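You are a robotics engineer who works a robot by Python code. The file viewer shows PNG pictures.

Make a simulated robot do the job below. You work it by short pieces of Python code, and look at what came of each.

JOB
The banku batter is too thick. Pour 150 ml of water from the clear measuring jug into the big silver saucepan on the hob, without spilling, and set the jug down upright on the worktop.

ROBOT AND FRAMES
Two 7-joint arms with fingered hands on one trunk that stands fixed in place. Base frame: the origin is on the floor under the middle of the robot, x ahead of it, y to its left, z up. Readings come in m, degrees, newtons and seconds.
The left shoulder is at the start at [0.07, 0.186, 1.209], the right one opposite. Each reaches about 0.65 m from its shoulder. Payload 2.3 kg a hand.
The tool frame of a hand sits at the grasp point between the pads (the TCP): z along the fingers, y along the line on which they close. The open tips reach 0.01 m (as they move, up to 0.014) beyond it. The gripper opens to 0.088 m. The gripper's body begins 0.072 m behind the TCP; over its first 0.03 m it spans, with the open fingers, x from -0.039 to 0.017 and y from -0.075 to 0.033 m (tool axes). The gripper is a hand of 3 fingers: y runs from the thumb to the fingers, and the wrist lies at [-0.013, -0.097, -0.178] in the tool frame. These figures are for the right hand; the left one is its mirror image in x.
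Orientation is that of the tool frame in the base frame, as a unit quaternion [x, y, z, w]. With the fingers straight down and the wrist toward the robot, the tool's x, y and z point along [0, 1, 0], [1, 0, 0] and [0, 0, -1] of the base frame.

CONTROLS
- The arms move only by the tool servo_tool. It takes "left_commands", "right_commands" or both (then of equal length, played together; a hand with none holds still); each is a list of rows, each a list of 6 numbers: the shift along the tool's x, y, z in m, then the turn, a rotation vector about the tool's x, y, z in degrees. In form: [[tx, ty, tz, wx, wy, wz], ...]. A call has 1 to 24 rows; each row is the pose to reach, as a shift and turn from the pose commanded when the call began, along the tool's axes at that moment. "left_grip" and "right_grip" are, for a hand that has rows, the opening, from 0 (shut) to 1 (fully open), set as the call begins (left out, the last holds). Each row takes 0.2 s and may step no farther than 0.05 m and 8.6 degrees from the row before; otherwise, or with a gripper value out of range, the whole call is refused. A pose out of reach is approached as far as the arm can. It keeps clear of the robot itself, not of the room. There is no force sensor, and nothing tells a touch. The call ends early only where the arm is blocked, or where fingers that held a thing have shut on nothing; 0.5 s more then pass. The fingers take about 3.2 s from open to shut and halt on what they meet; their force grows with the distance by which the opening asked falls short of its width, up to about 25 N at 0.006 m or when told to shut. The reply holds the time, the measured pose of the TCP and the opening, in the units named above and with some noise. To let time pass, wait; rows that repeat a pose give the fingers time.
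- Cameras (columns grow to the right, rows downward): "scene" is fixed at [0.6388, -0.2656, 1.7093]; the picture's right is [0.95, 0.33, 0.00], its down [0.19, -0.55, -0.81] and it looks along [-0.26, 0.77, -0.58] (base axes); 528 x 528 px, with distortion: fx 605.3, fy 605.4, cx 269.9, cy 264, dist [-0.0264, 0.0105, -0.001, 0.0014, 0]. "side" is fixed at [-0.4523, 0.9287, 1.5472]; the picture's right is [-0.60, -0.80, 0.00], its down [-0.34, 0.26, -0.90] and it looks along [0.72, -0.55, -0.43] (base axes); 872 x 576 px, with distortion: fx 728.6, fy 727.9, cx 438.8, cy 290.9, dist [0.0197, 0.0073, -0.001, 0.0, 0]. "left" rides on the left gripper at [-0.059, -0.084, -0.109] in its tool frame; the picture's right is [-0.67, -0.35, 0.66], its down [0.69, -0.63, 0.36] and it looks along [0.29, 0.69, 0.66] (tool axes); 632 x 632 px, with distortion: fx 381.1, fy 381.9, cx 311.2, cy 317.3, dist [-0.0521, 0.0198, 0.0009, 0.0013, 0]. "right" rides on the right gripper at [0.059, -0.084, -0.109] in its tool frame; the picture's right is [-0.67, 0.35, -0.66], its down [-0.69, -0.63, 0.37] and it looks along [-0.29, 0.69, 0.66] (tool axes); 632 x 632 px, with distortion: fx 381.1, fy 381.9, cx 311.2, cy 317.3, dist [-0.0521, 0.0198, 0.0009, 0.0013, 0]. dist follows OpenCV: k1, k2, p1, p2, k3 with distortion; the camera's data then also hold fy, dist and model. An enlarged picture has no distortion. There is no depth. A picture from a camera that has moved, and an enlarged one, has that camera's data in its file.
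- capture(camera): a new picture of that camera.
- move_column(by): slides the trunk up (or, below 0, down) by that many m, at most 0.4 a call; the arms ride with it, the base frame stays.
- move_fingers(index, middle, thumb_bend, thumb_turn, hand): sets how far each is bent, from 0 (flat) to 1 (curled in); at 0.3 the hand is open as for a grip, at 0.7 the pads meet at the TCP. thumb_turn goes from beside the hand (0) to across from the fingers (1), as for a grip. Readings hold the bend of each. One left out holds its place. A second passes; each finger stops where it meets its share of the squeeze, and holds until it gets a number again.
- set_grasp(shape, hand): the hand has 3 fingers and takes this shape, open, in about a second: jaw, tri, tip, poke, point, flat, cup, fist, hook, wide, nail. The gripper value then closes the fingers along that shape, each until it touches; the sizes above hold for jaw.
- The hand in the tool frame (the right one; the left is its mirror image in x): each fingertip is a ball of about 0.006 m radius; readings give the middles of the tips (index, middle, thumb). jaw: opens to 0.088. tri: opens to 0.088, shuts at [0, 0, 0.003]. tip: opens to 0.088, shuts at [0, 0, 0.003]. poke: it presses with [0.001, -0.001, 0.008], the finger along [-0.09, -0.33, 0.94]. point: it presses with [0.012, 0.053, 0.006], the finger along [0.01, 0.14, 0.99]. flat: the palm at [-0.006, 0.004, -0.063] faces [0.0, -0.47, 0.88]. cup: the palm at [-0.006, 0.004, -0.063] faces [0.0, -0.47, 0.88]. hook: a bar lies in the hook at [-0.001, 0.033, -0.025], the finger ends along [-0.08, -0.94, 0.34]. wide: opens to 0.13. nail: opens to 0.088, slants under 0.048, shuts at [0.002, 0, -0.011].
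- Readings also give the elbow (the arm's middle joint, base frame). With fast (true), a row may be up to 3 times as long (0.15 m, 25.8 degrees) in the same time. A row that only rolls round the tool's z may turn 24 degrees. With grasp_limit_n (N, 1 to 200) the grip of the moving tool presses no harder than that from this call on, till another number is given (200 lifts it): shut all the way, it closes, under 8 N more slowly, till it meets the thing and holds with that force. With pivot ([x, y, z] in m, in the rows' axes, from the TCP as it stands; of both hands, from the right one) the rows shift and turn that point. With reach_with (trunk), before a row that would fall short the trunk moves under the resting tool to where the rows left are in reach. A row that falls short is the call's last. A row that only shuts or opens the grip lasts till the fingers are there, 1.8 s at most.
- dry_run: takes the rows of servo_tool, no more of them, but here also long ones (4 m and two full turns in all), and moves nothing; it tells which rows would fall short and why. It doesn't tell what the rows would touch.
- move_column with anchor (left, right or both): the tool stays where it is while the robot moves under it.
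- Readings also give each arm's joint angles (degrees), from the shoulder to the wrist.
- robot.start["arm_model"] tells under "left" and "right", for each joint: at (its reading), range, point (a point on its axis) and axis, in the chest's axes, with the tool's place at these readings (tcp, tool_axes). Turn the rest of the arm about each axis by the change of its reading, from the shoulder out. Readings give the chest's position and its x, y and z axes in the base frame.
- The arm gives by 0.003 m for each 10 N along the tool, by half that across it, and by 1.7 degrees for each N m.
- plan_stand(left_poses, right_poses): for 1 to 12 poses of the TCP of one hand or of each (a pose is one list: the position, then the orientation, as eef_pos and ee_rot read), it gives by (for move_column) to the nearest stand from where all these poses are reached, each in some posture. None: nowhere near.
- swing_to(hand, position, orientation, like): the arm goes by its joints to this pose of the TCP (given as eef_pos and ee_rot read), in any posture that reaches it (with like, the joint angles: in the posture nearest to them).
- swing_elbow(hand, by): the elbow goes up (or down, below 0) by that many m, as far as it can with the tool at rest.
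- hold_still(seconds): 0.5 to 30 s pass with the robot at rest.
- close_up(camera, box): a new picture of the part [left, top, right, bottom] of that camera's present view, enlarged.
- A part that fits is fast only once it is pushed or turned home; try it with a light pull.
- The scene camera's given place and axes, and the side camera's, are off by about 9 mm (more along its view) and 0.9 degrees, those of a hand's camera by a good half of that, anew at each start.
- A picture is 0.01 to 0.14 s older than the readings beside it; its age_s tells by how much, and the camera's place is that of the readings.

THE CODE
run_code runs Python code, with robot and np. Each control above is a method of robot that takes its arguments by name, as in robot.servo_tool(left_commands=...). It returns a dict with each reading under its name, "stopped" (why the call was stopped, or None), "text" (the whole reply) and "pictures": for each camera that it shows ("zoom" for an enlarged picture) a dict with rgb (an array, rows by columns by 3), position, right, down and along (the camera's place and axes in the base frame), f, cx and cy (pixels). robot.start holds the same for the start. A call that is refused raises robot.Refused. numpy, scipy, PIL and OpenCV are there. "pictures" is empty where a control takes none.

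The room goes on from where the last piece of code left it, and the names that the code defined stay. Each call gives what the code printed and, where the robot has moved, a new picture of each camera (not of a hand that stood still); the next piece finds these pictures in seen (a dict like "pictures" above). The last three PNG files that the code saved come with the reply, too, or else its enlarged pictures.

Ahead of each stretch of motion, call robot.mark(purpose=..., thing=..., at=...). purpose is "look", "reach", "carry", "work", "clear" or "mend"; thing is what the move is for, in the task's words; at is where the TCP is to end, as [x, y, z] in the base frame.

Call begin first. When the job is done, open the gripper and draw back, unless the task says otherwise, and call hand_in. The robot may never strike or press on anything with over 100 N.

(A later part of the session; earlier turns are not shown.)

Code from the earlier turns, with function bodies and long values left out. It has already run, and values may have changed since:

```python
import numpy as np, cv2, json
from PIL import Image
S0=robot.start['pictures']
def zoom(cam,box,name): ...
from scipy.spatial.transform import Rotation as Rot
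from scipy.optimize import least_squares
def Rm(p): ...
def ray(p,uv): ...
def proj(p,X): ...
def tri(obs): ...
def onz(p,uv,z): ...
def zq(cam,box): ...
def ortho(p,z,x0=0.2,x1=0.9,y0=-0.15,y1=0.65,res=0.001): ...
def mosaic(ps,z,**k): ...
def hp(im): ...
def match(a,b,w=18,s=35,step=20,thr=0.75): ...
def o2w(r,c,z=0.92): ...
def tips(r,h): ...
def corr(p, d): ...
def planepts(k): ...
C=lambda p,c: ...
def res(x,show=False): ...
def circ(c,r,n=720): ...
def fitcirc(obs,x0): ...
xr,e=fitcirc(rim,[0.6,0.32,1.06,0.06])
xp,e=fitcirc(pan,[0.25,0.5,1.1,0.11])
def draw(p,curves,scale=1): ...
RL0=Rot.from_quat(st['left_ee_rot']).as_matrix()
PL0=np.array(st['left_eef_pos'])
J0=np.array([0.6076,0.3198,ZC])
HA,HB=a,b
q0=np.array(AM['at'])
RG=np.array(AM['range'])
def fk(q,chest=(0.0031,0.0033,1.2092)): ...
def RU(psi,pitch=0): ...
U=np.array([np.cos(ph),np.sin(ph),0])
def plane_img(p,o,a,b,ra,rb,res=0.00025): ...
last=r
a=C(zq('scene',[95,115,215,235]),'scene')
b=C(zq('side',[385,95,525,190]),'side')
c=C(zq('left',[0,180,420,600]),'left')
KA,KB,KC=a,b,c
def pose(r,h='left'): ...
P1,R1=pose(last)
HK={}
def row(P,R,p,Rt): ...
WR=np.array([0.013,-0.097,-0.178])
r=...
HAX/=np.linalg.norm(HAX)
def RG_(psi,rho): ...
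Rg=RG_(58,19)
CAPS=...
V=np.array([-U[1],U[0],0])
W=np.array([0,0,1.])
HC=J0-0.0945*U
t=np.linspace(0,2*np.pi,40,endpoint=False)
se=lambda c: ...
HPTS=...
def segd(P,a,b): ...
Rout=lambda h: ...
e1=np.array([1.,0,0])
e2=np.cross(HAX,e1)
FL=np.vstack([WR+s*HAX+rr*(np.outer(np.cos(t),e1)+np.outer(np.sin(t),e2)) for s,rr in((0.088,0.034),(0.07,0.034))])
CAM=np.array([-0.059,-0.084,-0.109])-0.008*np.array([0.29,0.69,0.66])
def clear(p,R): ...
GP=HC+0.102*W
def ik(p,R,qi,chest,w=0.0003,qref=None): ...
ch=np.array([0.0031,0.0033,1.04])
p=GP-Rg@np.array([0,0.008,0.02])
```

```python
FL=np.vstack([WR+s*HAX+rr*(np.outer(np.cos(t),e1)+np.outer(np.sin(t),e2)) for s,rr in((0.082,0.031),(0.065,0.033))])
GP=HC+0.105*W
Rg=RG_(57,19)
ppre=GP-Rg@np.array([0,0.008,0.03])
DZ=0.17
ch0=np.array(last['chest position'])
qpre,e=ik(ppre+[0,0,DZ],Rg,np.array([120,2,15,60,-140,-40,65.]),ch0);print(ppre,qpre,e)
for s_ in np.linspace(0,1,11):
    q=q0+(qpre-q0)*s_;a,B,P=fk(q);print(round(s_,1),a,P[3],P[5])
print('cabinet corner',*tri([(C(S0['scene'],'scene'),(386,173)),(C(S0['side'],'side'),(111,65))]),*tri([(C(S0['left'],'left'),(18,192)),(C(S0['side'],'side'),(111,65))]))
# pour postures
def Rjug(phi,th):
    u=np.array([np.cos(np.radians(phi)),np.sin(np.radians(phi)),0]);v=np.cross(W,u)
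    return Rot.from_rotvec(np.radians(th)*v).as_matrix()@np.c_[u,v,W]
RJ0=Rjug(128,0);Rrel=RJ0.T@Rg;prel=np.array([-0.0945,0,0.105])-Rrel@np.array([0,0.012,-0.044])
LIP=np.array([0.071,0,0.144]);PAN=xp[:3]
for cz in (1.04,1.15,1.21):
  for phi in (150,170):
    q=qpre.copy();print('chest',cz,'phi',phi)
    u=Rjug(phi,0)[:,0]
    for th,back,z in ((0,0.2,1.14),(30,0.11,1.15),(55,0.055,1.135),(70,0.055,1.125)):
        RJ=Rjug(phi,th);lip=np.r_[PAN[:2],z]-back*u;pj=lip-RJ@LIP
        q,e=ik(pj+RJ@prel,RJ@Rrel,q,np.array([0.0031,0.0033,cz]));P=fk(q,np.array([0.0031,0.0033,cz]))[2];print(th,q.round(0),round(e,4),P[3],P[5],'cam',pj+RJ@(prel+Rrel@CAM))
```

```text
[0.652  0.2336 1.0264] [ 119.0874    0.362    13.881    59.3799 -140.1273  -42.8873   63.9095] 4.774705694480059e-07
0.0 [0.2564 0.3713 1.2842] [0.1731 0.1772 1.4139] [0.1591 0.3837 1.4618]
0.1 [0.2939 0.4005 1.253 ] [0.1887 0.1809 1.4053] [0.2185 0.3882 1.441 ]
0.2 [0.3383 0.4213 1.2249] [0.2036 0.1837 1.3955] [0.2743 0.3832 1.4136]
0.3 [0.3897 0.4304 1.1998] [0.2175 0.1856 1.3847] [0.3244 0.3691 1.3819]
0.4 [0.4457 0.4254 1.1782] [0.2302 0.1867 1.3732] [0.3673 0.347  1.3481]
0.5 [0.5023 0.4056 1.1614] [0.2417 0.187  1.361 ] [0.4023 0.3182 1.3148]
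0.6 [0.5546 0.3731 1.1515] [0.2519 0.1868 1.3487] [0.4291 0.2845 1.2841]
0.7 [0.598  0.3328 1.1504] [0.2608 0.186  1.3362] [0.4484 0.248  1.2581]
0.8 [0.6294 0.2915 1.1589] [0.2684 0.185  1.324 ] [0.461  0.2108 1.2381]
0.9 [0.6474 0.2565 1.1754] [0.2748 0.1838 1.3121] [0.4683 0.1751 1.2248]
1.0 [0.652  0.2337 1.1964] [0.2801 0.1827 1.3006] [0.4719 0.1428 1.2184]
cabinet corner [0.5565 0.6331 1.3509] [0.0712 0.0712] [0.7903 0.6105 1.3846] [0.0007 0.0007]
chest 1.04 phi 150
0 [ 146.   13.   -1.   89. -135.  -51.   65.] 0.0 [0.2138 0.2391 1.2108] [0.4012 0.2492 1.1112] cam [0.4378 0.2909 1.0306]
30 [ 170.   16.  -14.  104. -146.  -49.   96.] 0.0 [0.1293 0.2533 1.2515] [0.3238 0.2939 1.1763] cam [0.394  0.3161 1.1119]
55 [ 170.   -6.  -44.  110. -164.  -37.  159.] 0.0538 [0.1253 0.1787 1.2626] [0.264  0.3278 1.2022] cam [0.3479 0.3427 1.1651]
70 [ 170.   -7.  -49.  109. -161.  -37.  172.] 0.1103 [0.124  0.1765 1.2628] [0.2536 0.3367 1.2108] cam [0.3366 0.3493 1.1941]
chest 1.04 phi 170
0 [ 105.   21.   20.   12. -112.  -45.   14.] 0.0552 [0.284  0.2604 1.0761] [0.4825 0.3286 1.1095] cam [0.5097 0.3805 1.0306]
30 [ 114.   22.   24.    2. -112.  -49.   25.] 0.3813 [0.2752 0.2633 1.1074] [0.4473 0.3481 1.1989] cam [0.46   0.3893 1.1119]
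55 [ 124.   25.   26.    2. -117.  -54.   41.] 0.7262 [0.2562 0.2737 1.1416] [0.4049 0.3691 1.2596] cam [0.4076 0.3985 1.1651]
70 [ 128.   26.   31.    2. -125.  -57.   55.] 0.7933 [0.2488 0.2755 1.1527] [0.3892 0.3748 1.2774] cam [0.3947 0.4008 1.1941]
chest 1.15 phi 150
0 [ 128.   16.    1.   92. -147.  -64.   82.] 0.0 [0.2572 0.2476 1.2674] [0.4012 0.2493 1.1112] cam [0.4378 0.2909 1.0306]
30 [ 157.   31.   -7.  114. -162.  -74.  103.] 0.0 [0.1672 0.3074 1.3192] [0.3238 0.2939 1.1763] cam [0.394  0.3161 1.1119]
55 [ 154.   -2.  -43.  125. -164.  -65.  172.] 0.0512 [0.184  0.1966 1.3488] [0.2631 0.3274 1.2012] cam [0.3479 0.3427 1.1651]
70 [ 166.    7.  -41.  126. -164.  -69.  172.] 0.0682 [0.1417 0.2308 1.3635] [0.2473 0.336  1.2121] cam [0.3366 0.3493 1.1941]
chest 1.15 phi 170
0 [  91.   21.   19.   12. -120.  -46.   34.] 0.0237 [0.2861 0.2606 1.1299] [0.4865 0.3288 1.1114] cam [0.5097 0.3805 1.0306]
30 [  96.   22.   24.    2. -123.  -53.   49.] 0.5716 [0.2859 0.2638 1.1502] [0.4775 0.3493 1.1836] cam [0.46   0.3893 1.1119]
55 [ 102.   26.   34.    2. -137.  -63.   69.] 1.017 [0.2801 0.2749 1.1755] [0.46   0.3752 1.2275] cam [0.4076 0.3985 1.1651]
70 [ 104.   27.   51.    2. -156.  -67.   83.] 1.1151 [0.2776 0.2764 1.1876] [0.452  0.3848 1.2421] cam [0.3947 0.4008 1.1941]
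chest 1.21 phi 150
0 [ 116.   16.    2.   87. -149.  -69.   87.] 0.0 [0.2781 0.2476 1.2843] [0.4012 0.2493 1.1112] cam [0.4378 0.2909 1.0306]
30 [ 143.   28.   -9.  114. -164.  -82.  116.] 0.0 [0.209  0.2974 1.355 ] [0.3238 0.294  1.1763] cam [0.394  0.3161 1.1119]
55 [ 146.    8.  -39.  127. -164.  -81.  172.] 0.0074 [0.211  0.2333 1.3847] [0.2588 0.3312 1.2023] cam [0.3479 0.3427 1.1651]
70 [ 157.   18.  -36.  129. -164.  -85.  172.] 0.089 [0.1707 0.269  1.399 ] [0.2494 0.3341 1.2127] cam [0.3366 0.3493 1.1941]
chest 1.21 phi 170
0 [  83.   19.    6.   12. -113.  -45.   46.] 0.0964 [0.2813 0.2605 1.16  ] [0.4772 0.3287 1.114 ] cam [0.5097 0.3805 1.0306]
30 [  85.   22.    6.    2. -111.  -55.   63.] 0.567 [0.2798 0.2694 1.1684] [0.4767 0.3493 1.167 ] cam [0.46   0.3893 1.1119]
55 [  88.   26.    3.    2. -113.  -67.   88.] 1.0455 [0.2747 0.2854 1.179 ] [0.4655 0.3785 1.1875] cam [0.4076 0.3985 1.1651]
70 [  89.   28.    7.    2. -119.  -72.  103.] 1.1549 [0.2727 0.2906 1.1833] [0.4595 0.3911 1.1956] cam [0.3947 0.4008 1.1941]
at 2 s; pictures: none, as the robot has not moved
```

```python
def ik(p,R,qi,chest,n=200):
    q=np.array(qi,float)
    def f(q):
        a,B,_=fk(q,chest);return np.r_[(a-p)*4,Rot.from_matrix(B@R.T).as_rotvec()]
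    for i in range(n):
        e=f(q)
        if np.linalg.norm(e)<1e-5: break
        J=np.array([(f(q+np.eye(7)[k]*0.01)-e)/np.radians(0.01) for k in range(7)]).T
        dq=-np.degrees(J.T@np.linalg.solve(J@J.T+1e-3*np.eye(6),e));dq*=min(1,5/np.abs(dq).max())
        q=np.clip(q+dq,RG[:,0],RG[:,1])
    return q,np.linalg.norm(f(q))
qpre,e=ik(ppre+[0,0,DZ],Rg,np.array([120,2,15,60,40,43,-116.]),ch0);print(ppre,qpre,e)
for s_ in np.linspace(0,1,11):
    q=q0+(qpre-q0)*s_;a,B,P=fk(q);print(round(s_,1),a,P[3],P[5])
for cz in (1.15,1.21):
  for phi in (150,170):
    q=qpre.copy();print('chest',cz,'phi',phi)
    u=Rjug(phi,0)[:,0]
    for th,back,z in ((0,0.17,1.14),(30,0.11,1.15),(55,0.055,1.135),(70,0.055,1.125)):
        RJ=Rjug(phi,th);lip=np.r_[PAN[:2],z]-back*u;pj=lip-RJ@LIP
        q,e=ik(pj+RJ@prel,RJ@Rrel,q,np.array([0.0031,0.0033,cz]));P=fk(q,np.array([0.0031,0.0033,cz]))[2];print(th,q.round(0),round(e,4),P[3],P[5])
```

```text
[0.652  0.2336 1.0264] [ 118.9976    0.7953   14.7274   59.3878   39.4888   43.1956 -116.6721] 2.4541149118221175e-07
0.0 [0.2564 0.3713 1.2842] [0.1731 0.1772 1.4139] [0.1591 0.3837 1.4618]
0.1 [0.3447 0.3735 1.2823] [0.1888 0.181  1.4053] [0.2187 0.3884 1.4407]
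0.2 [0.4308 0.3537 1.2868] [0.2037 0.184  1.3955] [0.2747 0.3835 1.413 ]
0.3 [0.5043 0.3204 1.2996] [0.2176 0.186  1.3846] [0.3249 0.3694 1.3809]
0.4 [0.5594 0.2865 1.3185] [0.2304 0.1873 1.373 ] [0.3679 0.3471 1.3468]
0.5 [0.5967 0.2633 1.3366] [0.2419 0.1878 1.3608] [0.4028 0.3182 1.3133]
0.6 [0.6206 0.2554 1.3444] [0.2521 0.1876 1.3484] [0.4295 0.2843 1.2827]
0.7 [0.6361 0.2586 1.3337] [0.2609 0.187  1.336 ] [0.4486 0.2477 1.2569]
0.8 [0.6461 0.263  1.3018] [0.2685 0.1861 1.3237] [0.4611 0.2104 1.2372]
0.9 [0.6515 0.2573 1.2527] [0.2749 0.1851 1.3118] [0.4683 0.1748 1.2244]
1.0 [0.652  0.2337 1.1964] [0.2802 0.1841 1.3004] [0.4719 0.1428 1.2186]
chest 1.15 phi 150
0 [132.  21.  -0. 100.  27.  69. -97.] 0.0 [0.2425 0.2683 1.2771] [0.3752 0.2642 1.1113]
30 [157.  34.  -5. 114.  17.  75. -80.] 0.0 [0.164  0.3161 1.3146] [0.3238 0.2939 1.1764]
55 [170.  18. -32. 125.  12.  71. -34.] 0.0 [0.1255 0.27   1.3566] [0.2582 0.3318 1.2025]
70 [170.  12. -40. 127.  11.  70. -12.] 0.0 [0.1249 0.2495 1.3639] [0.2406 0.3419 1.2115]
chest 1.15 phi 170
0 [ 110.   24.    3.   49.   52.   54. -122.] 0.0 [0.2747 0.2778 1.1986] [0.4601 0.3341 1.1114]
30 [137.  31.  -2.  79.  36.  68. -89.] 0.0 [0.2192 0.3049 1.278 ] [0.4016 0.3444 1.1764]
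55 [162.  40. -12. 102.  24.  81. -69.] 0.0 [0.1426 0.3383 1.3064] [0.3269 0.3575 1.2026]
70 [170.  41. -16. 106.  23.  85. -56.] 0.0 [0.1201 0.3426 1.311 ] [0.307  0.361  1.2116]
chest 1.21 phi 150
0 [119.  21.   1.  95.  25.  74. -90.] 0.0 [0.2676 0.2665 1.2945] [0.3752 0.2642 1.1113]
30 [143.  34.  -5. 114.  13.  84. -71.] 0.0 [0.1997 0.3169 1.3473] [0.3238 0.2939 1.1764]
55 [170.  45. -24. 127.   0.  87. -53.] 0.0 [0.1169 0.3545 1.3596] [0.2582 0.3318 1.2026]
70 [170.  34. -33. 129.   4.  88. -26.] 0.0 [0.1198 0.3261 1.3856] [0.2406 0.3419 1.2115]
chest 1.21 phi 170
0 [  96.   23.    6.   40.   51.   54. -117.] 0.0 [0.2816 0.2751 1.2103] [0.4601 0.3341 1.1114]
30 [127.  32.  -1.  79.  33.  72. -80.] 0.0 [0.2388 0.3073 1.3078] [0.4016 0.3444 1.1764]
55 [151.  42. -11. 103.  21.  88. -58.] 0.0 [0.169  0.3446 1.344 ] [0.3269 0.3575 1.2026]
70 [160.  47. -15. 109.  18.  94. -48.] 0.0 [0.1415 0.3583 1.3447] [0.307  0.361  1.2116]
at 2 s; pictures: none, as the robot has not moved
```

```python
print('cab front',onz(C(S0['side'],'side'),(302,66),1.385))
pp=GP-Rg@np.array([0,0.008,0.06])+[0,0,0.025]
chl=ch0-[0,0,DZ]
qpre,e=ik(pp,Rg,np.array([122,2,15,62,40,43,-116.]),chl);print(pp,qpre,e)
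for s_ in np.linspace(0.5,1,11):
    q=q0+(qpre-q0)*s_;a,B,P=fk(q,chl);c=clear(a,B);print(round(s_,2),a,min(list(c.values())[:9]))
robot.mark(purpose='reach',thing='clear measuring jug',at=[0.672,0.293,1.01])
r=robot.move_column(by=-DZ);print(r['stopped'],r['left_eef_pos'],r['chest position'])
r=robot.swing_to(hand='left',position=list(pp),orientation=list(Rot.from_matrix(Rg).as_quat()),like=list(qpre));print(r['text']);last=r
```

```text
cab front [0.6005 0.3832 1.385 ]
[0.6353 0.2094 1.0573] [ 126.7588   -1.728    16.361    66.1162   45.441    45.4719 -120.3949] 3.4162059479366936e-06
0.5 [0.5849 0.2603 1.1954] 144.0
0.55 [0.5964 0.2553 1.2028] 140.7
0.6 [0.6056 0.2536 1.2058] 137.1
0.65 [0.6131 0.2542 1.2035] 129.6
0.7 [0.6193 0.2559 1.1954] 120.5
0.75 [0.6247 0.2571 1.1817] 108.5
0.8 [0.6291 0.2563 1.1627] 93.3
0.85 [0.6326 0.252  1.1393] 78.9
0.9 [0.635  0.2432 1.113 ] 68.8
0.95 [0.636  0.2291 1.0851] 56.6
1.0 [0.6353 0.2094 1.0573] 60.9
None [0.2589, 0.3736, 1.113] [0.0028, 0.0016, 1.0393]
t: 8.5
left_eef_pos: [0.6349, 0.2085, 1.0578]
left_ee_rot: [0.632, 0.447, 0.595, -0.218]
left_gripper_width: 0.0396
left_shape: hook
left_bend: [0.6, 0.53, 0.73, 0.13]
left_fingertips: [[-0.0069, 0.0272, -0.0146], [0.0089, 0.0311, -0.0088], [-0.0417, 0.041, -0.0343]]
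left_joint angles: [128.9, -2.5, 14.7, 69.2, 45.3, 45.7, -117.9]
left_elbow: [0.263, 0.1724, 1.1648]
right_eef_pos: [0.3778, 0.0292, 1.1128]
right_ee_rot: [0.707, 0.707, -0.002, 0.0]
right_gripper_width: 0.0878
right_shape: jaw
right_bend: [0.3, 0.3, 0.3, 0.97]
right_fingertips: [[0.0054, 0.0493, 0.002], [-0.0094, 0.0497, 0.0033], [-0.0003, -0.05, 0.0014]]
right_joint angles: [162.4, -3.9, 56.7, 71.8, -43.5, -73.9, 57.8]
right_elbow: [0.1505, -0.1503, 1.2525]
trunk travel left (down, up): [-0.597, 0.243]
chest position: [0.0061, 0.0012, 1.0398]
chest axes: [[1.0, 0.0, -0.005], [0.0, 1.0, -0.0009], [0.005, 0.0009, 1.0]]
at 9 s; pictures: scene, right, left, side
```

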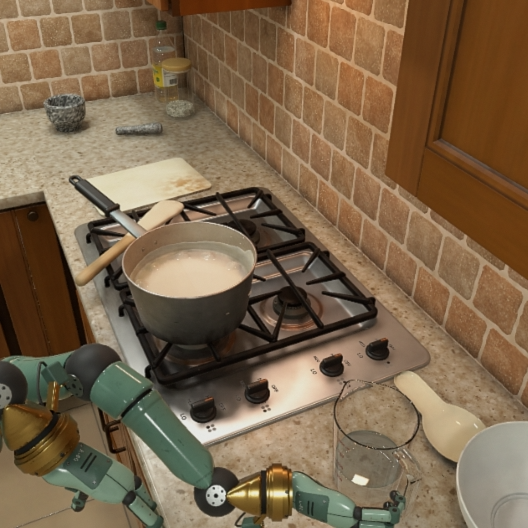

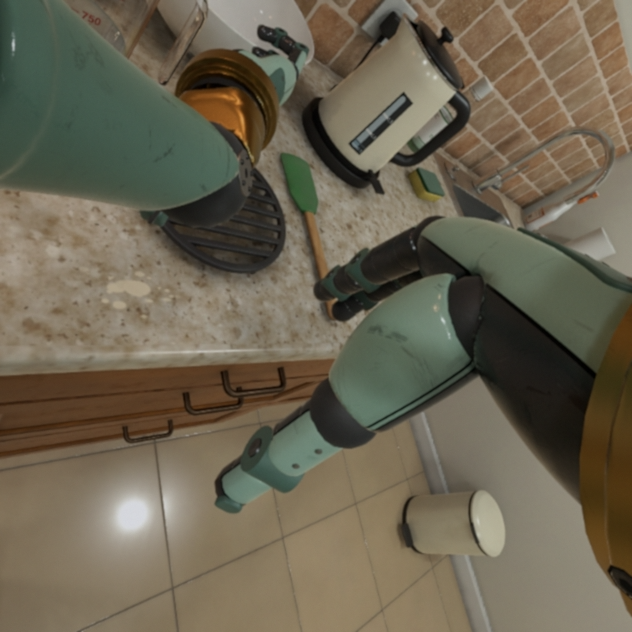

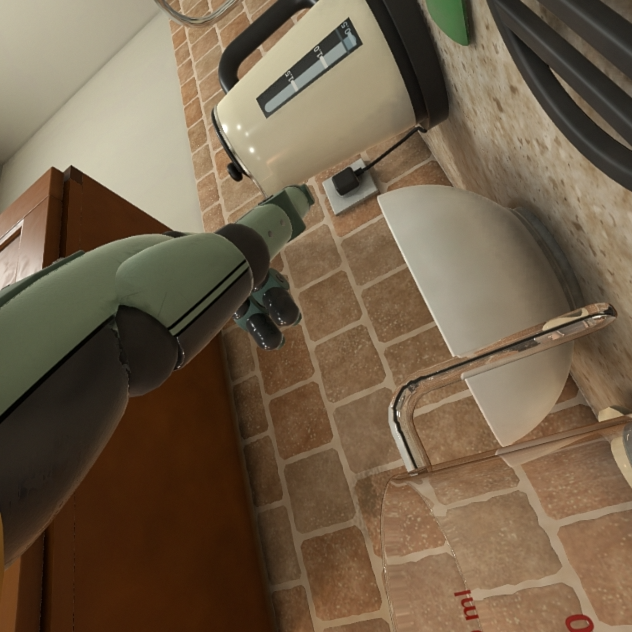

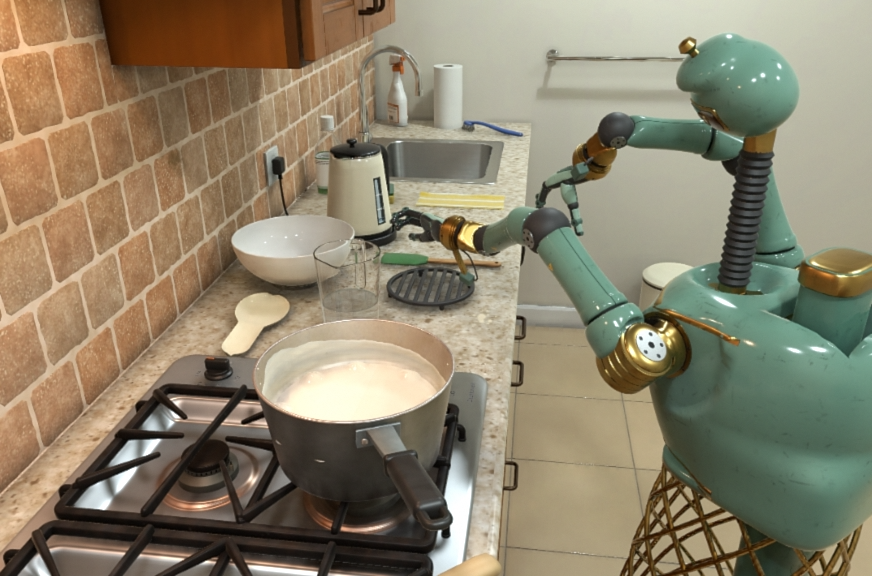

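```python
def skel(p,R): return np.vstack([np.linspace(HK[a],HK[b],8) for a,b,_ in CAPS])@R.T+p
P,R=pose(last)
L1=C(seen['left'],'left')
a=C(zq('scene',[340,435,433,528]),'scene');b=C(zq('side',[305,195,455,325]),'side')
Image.fromarray(draw(L1,[(HPTS[::7],(255,0,0)),(circ(xr,xr[3],90),(0,255,0)),(tips(last,'left'),(0,255,255))],2)).save('a.png')
Image.fromarray(np.hstack([draw(a,[(skel(P,R),(255,0,0))]),draw(b,[(skel(P,R),(255,0,0))])[:528]])).save('b.png')
PC,RC=pp.copy(),Rg.copy()
way=[GP-Rg@np.array([0,*yz])+[0,0,dz] for yz,dz in [((0.008,0.048),0.017),((0.008,0.033),0.008),((0.008,0.018),0.002),((0.008,0.004),0),((0.008,-0.009),0),((0.009,-0.02),0),((0.012,-0.028),0),((0.017,-0.0315),0)]]
print(robot.dry_run(left_commands=[row(PC,RC,p,Rg) for p in way])['text'])
```

```text
every row is in reach
left fingertips at the last pose, as now bent (base frame): [[0.694, 0.261, 1.015], [0.698, 0.268, 1.03], [0.698, 0.226, 0.99]]
at 9 s; pictures: scene, side, a.png, b.png
```

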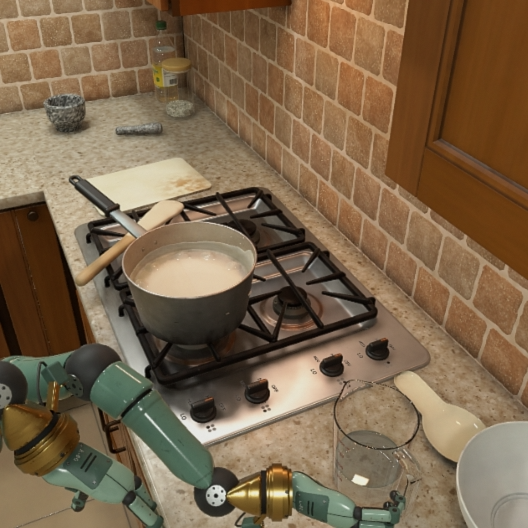

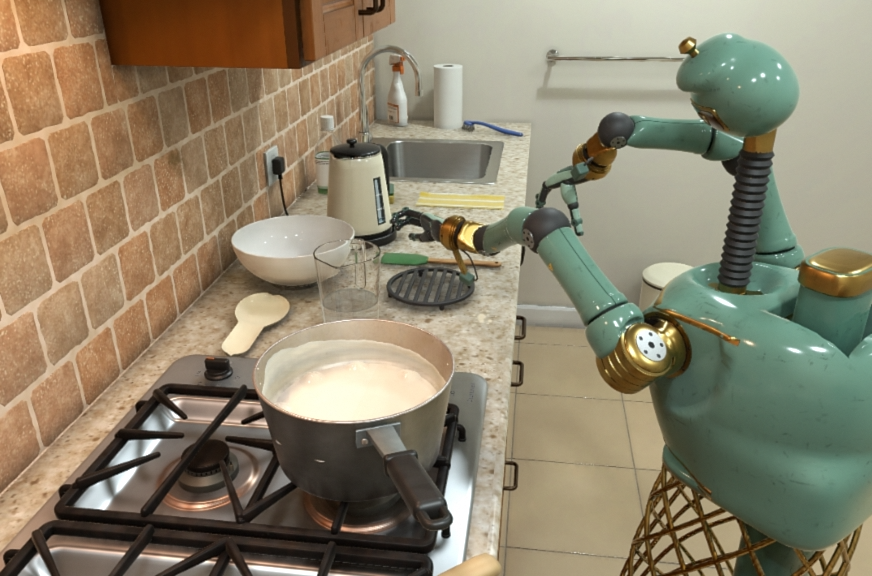

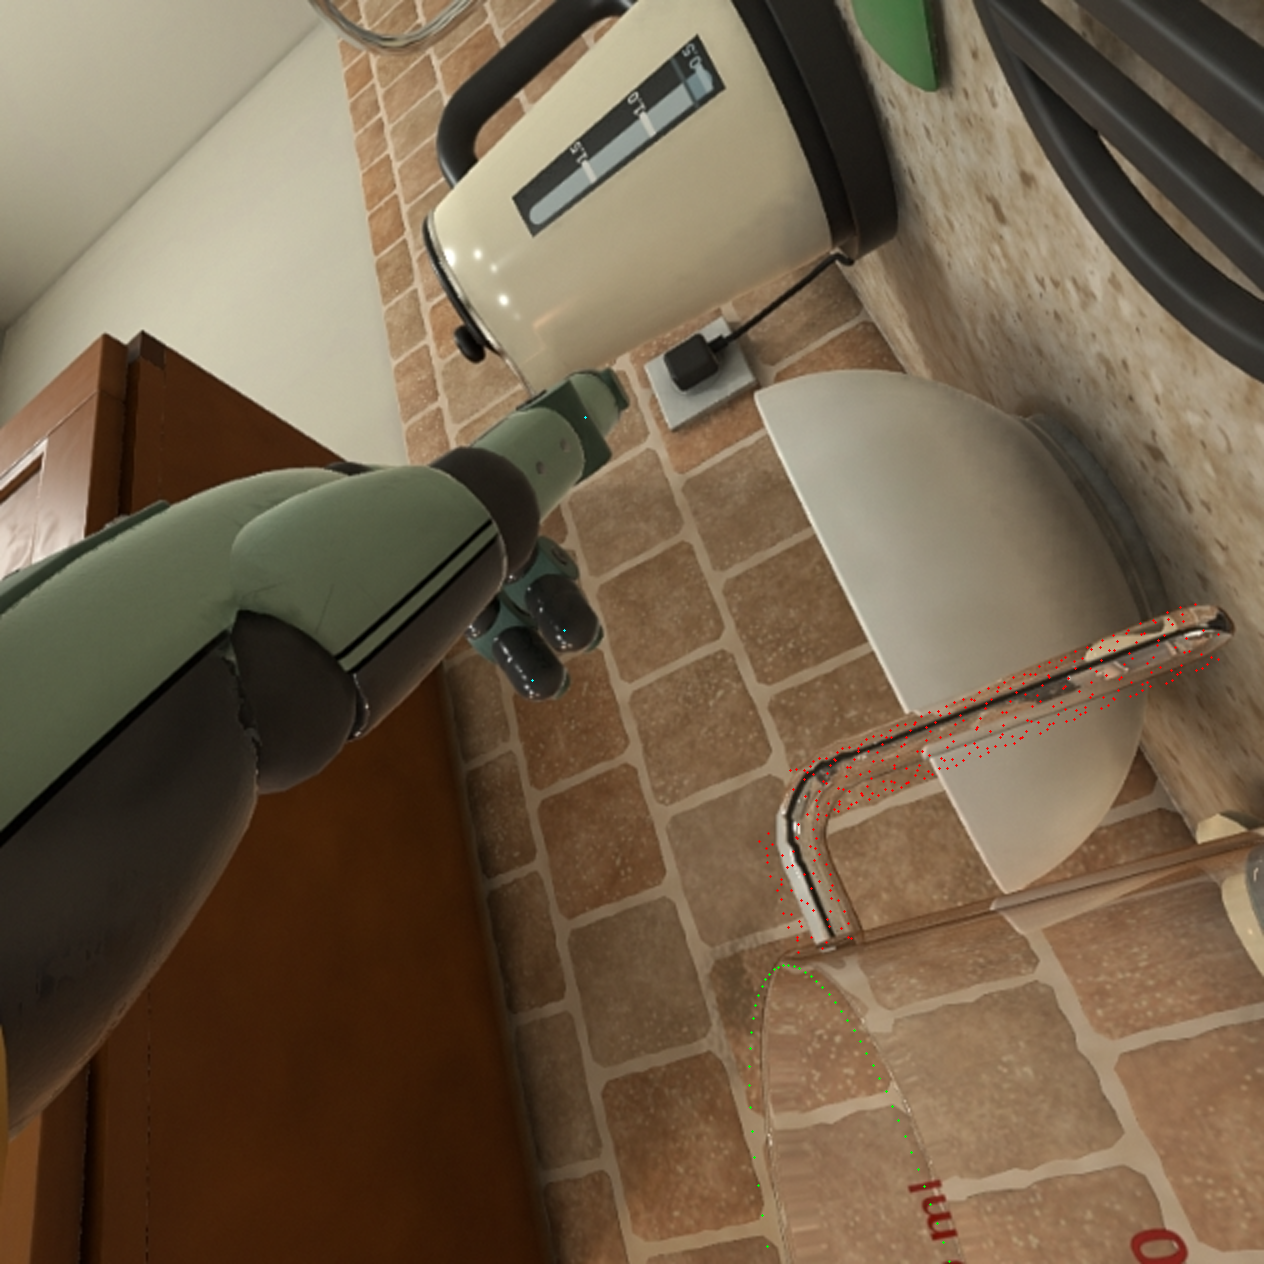

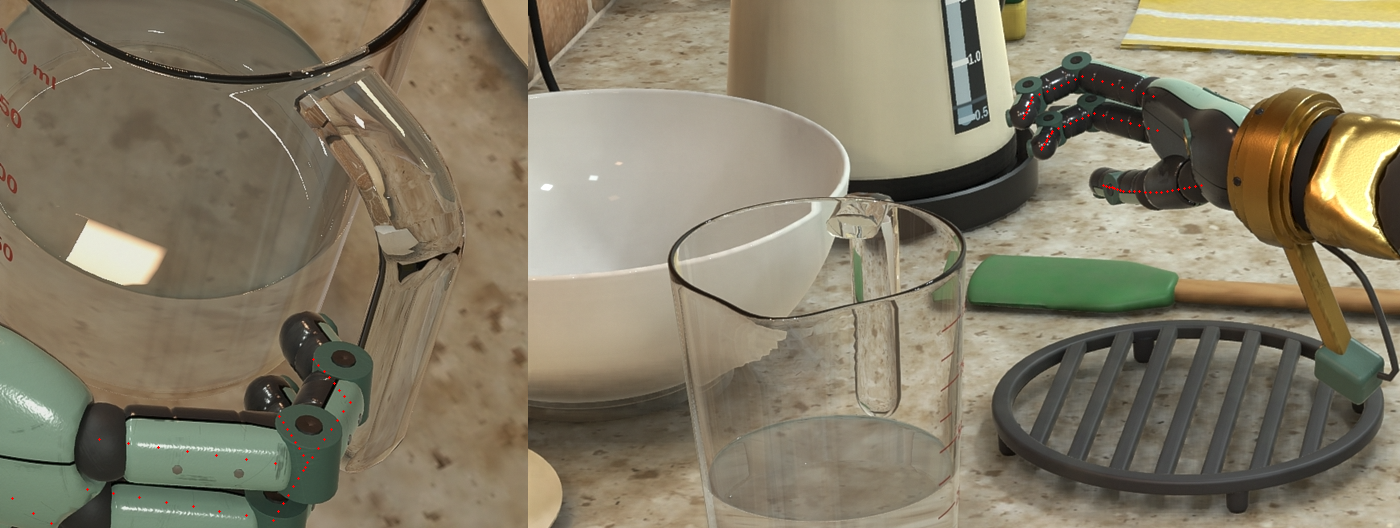

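```python
def go(poses,grip=None,dry=False,**k):
    global PC,RC,last
    rows=[[float(v) for v in row(PC,RC,p,R)] for p,R in poses]
    if dry: return robot.dry_run(left_commands=rows)['text']
    if grip is not None: k['left_grip']=grip
    r=robot.servo_tool(left_commands=rows,**k);last=r
    PC,RC=poses[-1][0].copy(),poses[-1][1].copy()
    P,R=pose(r)
    print('t',r['t'],'stopped',r['stopped'],'pos',P,'err',P-PC,np.degrees(Rot.from_matrix(R@RC.T).as_rotvec()),'w',r['left_gripper_width'],r['left_bend'],r['left_fingertips'],'q',r['left_joint angles'],'elbow',r['left_elbow'],'chest',r['chest position'])
    return r
robot.mark(purpose='reach',thing='clear measuring jug',at=[0.672,0.292,1.01])
way2=way+[GP-Rg@np.array([0,*yz]) for yz in [(0.0215,-0.033),(0.025,-0.033)]]
r=go([(p,Rg) for p in way2])
def look(bs,bd,bl=None):
    a=C(zq('scene',bs),'scene');b=C(zq('side',bd),'side')
    o=np.zeros((577,528+872,3),np.uint8);o[:528,:528]=a['rgb'][:528,:528];o[:b['rgb'].shape[0],528:]=b['rgb'][:577]
    Image.fromarray(o).save('a.png');c=None
    if bl: c=C(zq('left',bl),'left');Image.fromarray(c['rgb']).save('b.png')
    return a,b,c
a,b,c=look([345,425,448,528],[300,220,440,320],[180,120,440,380])
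```

```text
t 11.7 stopped None pos [0.6729 0.2938 1.0102] err [-0.0001  0.0008  0.0006] [ 0.1587  0.0041 -0.0788] w 0.0396 [0.6, 0.53, 0.73, 0.13] [[-0.0069, 0.0272, -0.0146], [0.0089, 0.0311, -0.0088], [-0.0417, 0.041, -0.0343]] q [113.4, 6.7, 9.6, 50.6, 31.2, 34.8, -109.6] elbow [0.2849, 0.212, 1.1103] chest [0.0058, 0.0014, 1.0405]
at 12 s; pictures: scene, left, side, a.png, b.png
```

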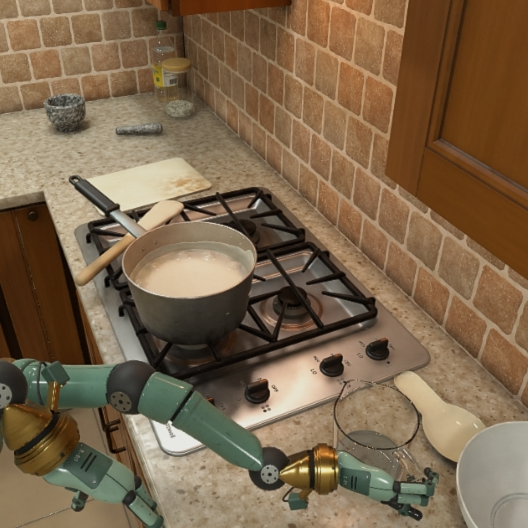

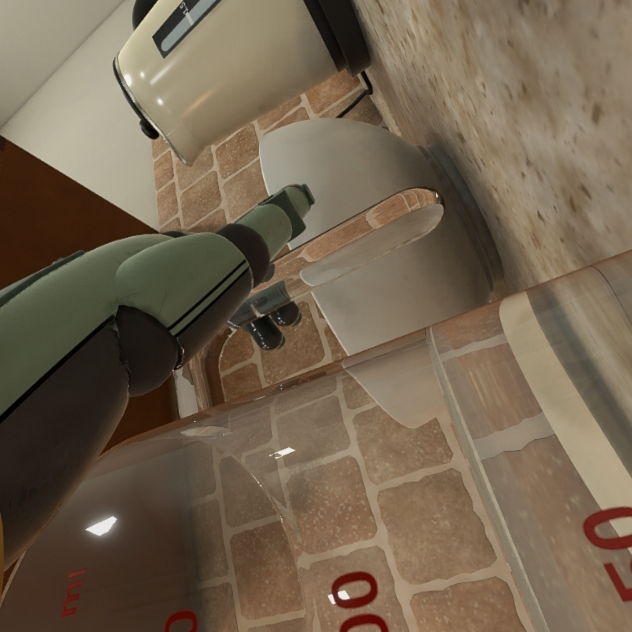

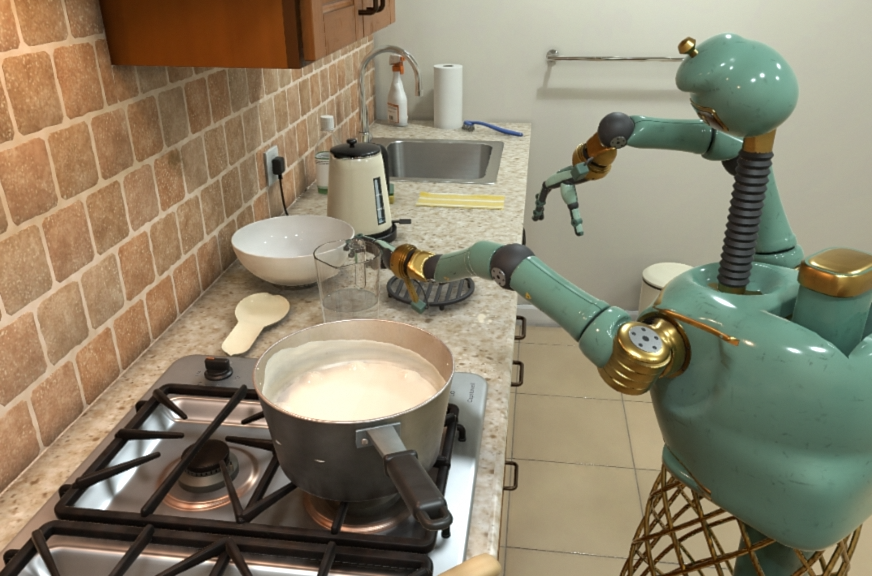

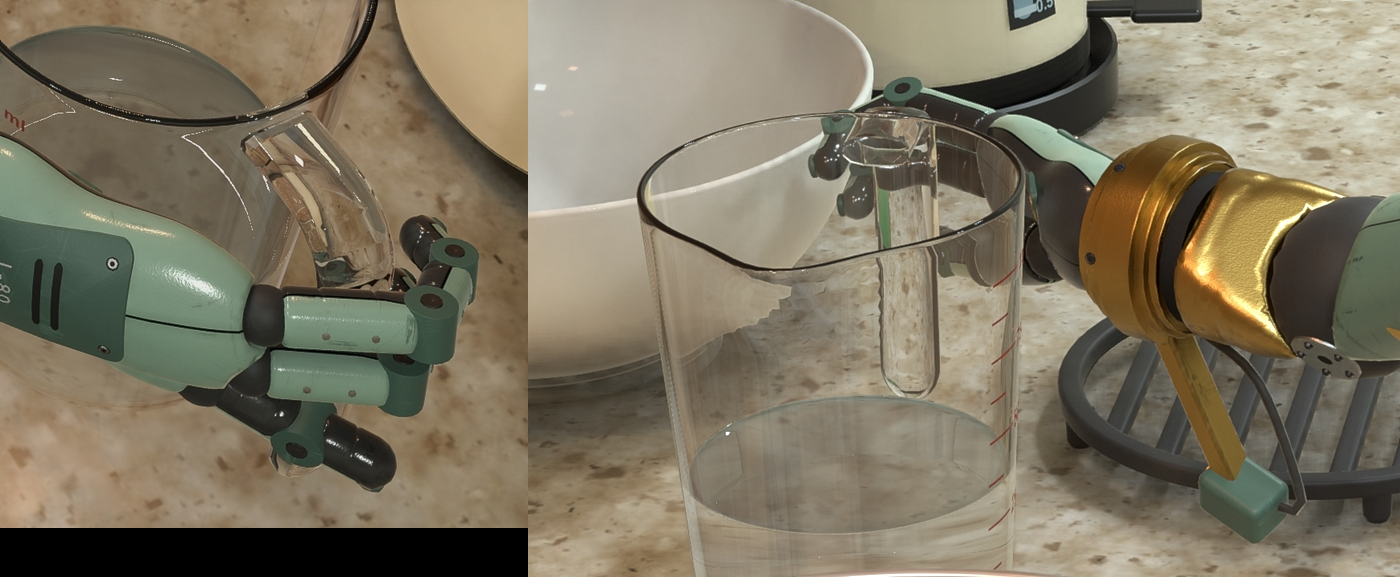

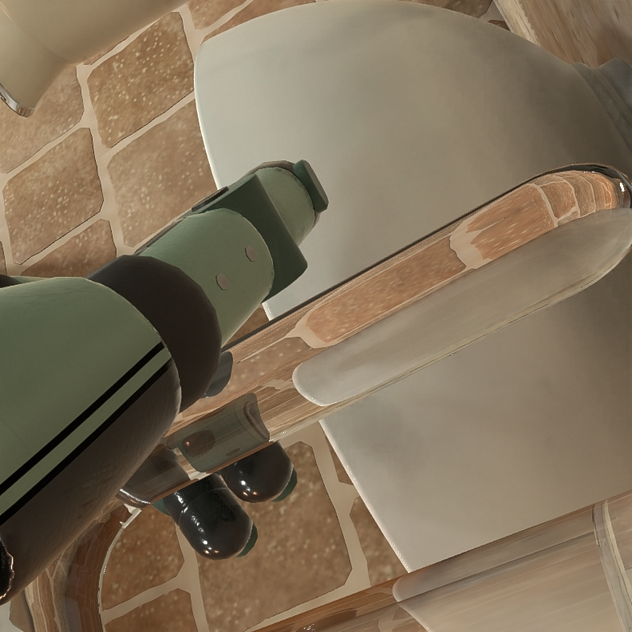

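```python
r=go([(GP-Rg@np.array([0,*yz]),Rg) for yz in [(0.025,-0.0335),(0.0245,-0.0345),(0.024,-0.035),(0.0235,-0.0355)]],grip=0.6)
a,b,c=look([345,425,448,528],[300,220,440,320],[180,120,440,380])
```

```text
t 13.6 stopped None pos [0.6752 0.2951 1.0116] err [-0.0004  0.0008  0.0021] [ 0.1034  0.2682 -0.0121] w 0.0202 [0.8, 0.8, 0.8, 0.13] [[-0.006, 0.0101, -0.0259], [0.0088, 0.0084, -0.0255], [-0.034, 0.044, -0.0372]] q [112.4, 6.6, 9.5, 48.4, 32.1, 33.6, -110.6] elbow [0.2896, 0.2082, 1.1057] chest [0.0055, 0.0004, 1.0394]
at 14 s; pictures: scene, left, side, a.png, b.png
```

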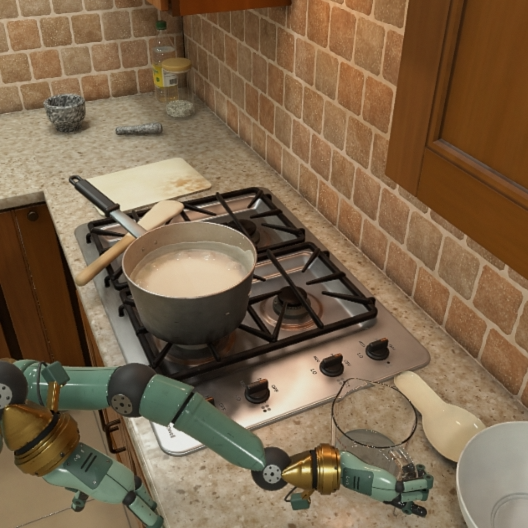

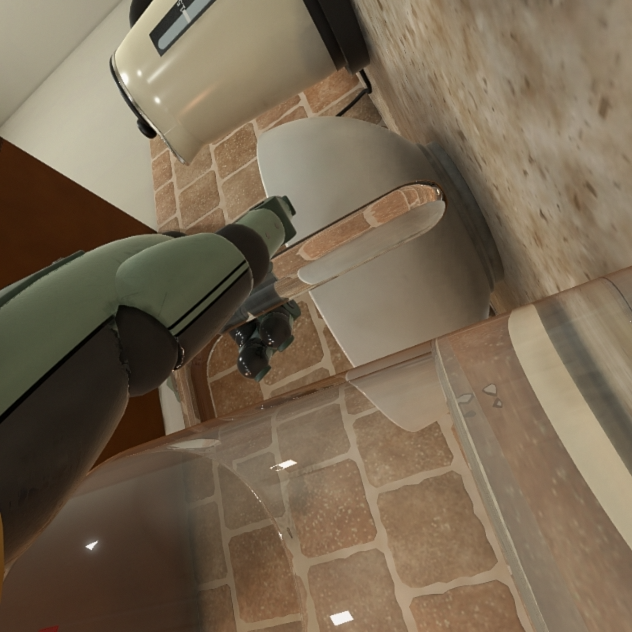

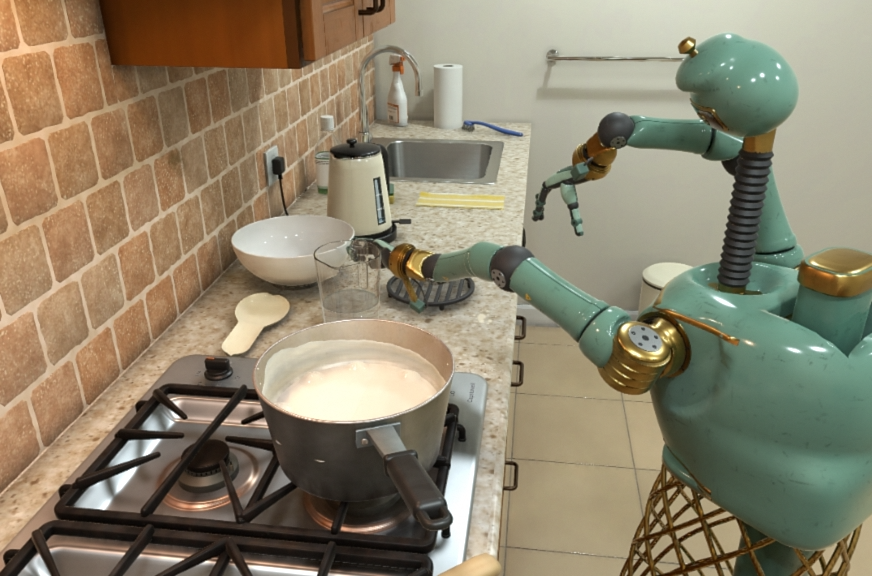

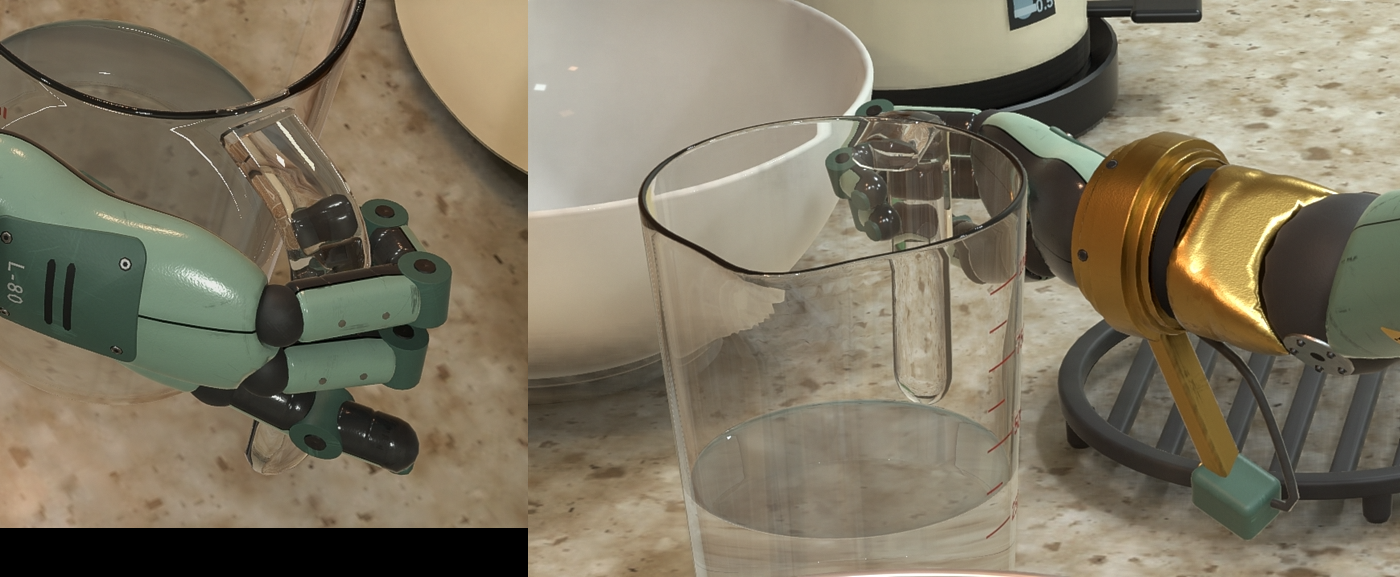

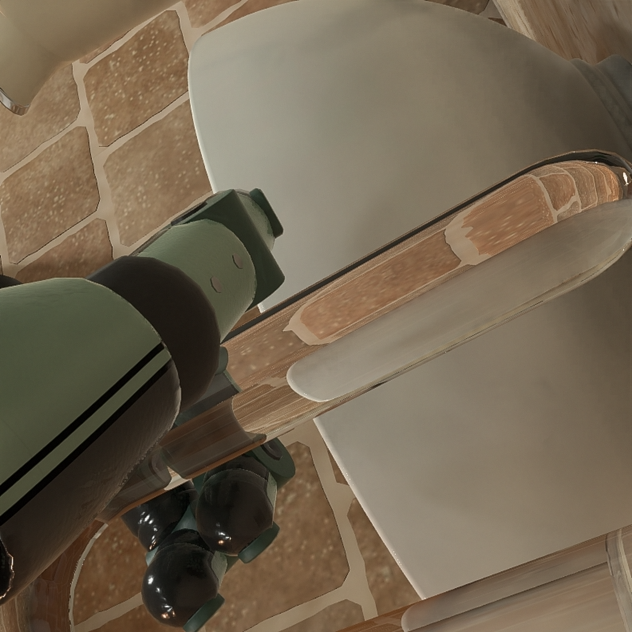

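```python
r=go([(GP-Rg@np.array([0,*yz]),Rg) for yz in [(0.0215,-0.037),(0.0195,-0.038),(0.0175,-0.039),(0.016,-0.0395),(0.015,-0.04),(0.015,-0.04),(0.015,-0.04)]],grip=0.0)
a,b,c=look([315,375,468,528],[300,220,440,320],[180,120,440,380])
```

```text
t 15.7 stopped None pos [0.6868 0.2929 1.0122] err [ 0.0017 -0.0008  0.0014] [ 0.1427  0.335  -0.2764] w 0.0012 [0.95, 1.0, 0.34, 0.13] [[-0.0056, 0.0008, -0.0432], [0.0087, 0.0031, -0.0483], [-0.0419, 0.0402, -0.0357]] q [108.1, 5.3, 9.3, 38.6, 37.9, 29.0, -116.5] elbow [0.2923, 0.2031, 1.0883] chest [0.0059, 0.0009, 1.0395]
at 16 s; pictures: scene, left, side, a.png, b.png
```

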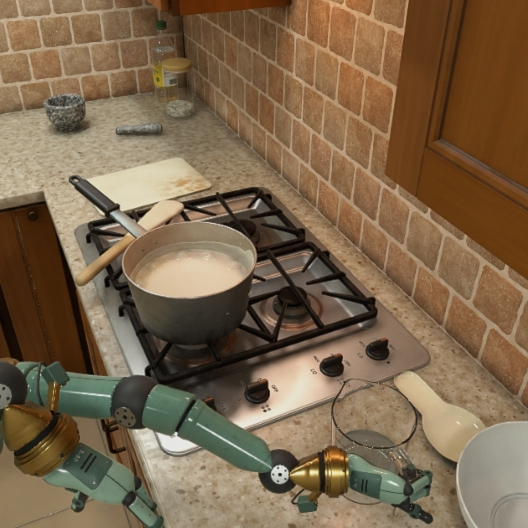

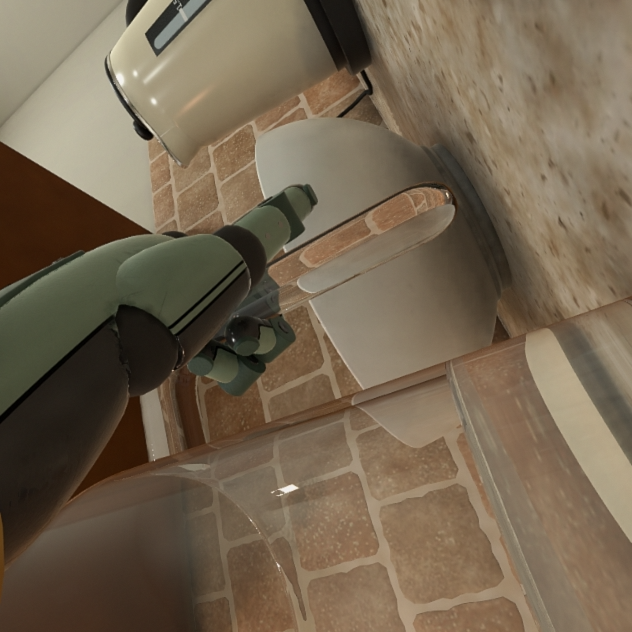

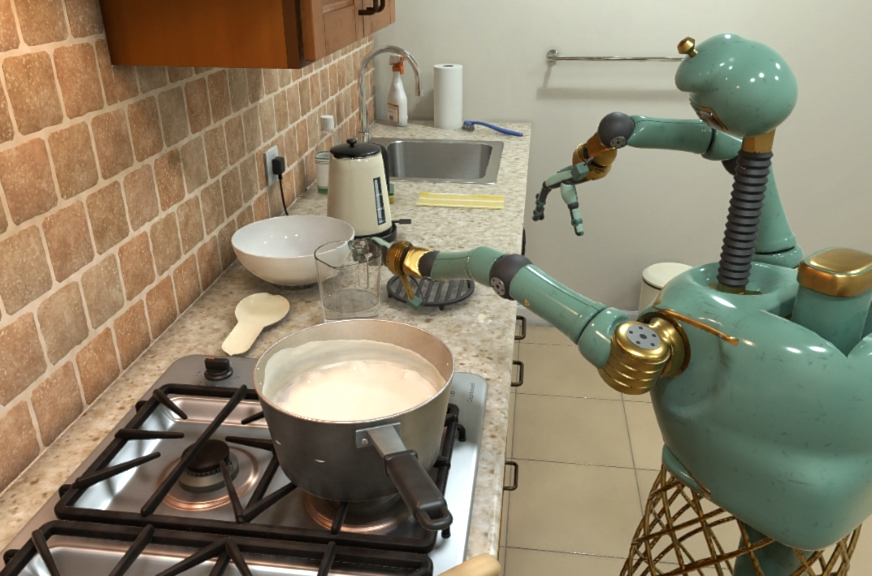

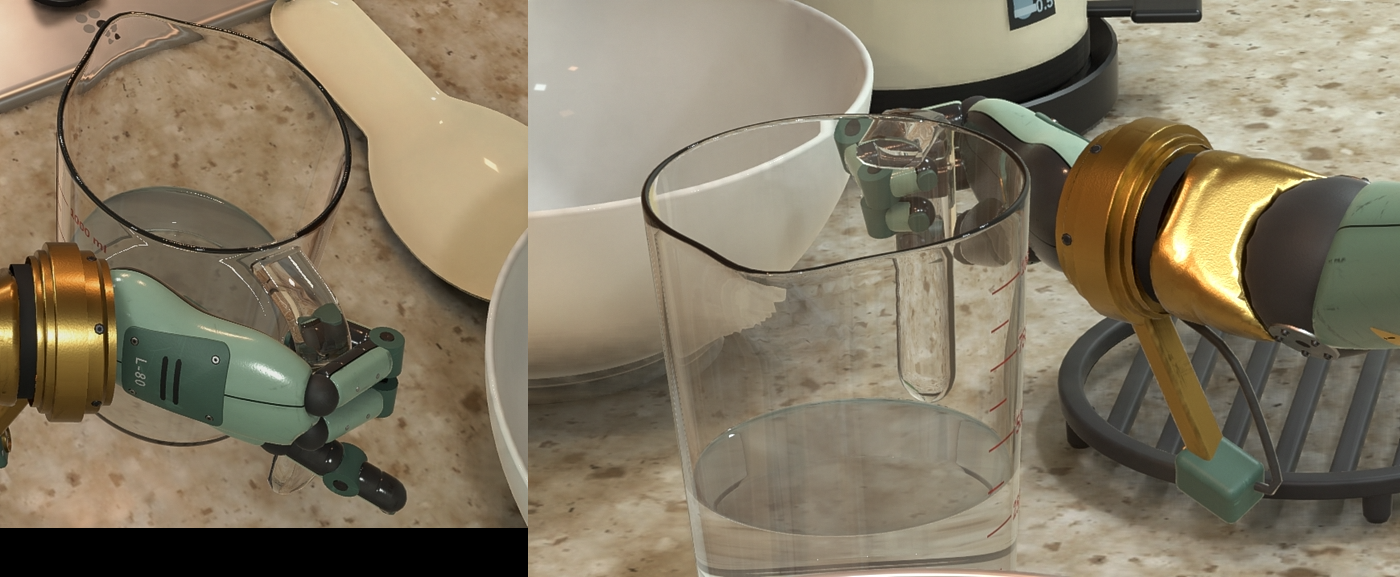

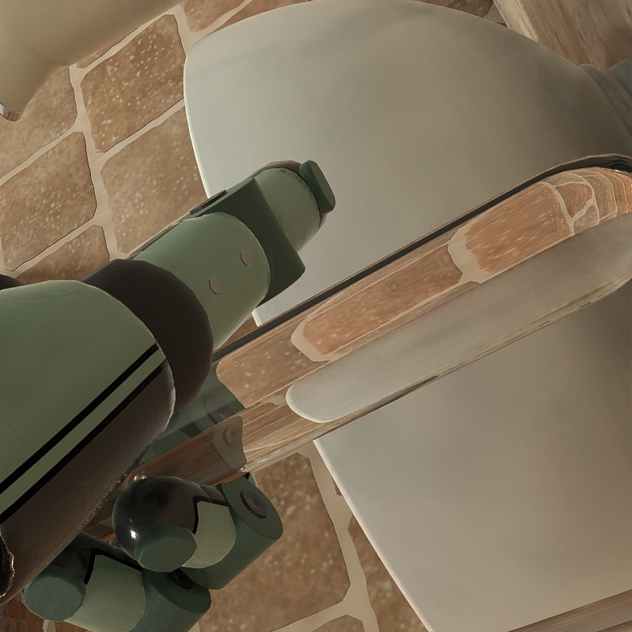

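```python
G0=(a,b,c,pose(last));Lg=seen['left']
PG=PC.copy()
robot.mark(purpose='carry',thing='clear measuring jug',at=list(PG+[-0.008,0,0.02]))
r=go([(PG+np.array(d),Rg) for d in [(0,0,0.003),(-0.001,0,0.007),(-0.003,0,0.012),(-0.006,0,0.017),(-0.008,0,0.02)]])
a,b,c=look([312,368,472,528],[285,215,455,327],[180,120,440,380])
```

```text
t 17.9 stopped None pos [0.6759 0.2928 1.0337] err [-0.0012 -0.0009  0.0029] [ 0.1075  0.0764 -0.0539] w 0.0001 [0.99, 1.0, 0.34, 0.12] [[-0.0065, -0.0019, -0.0462], [0.0078, -0.001, -0.0552], [-0.0451, 0.04, -0.0346]] q [115.3, 6.2, 9.2, 48.2, 35.9, 31.5, -114.3] elbow [0.2853, 0.2072, 1.1165] chest [0.0058, 0.0006, 1.0395]
at 18 s; pictures: scene, left, side, a.png, b.png
```

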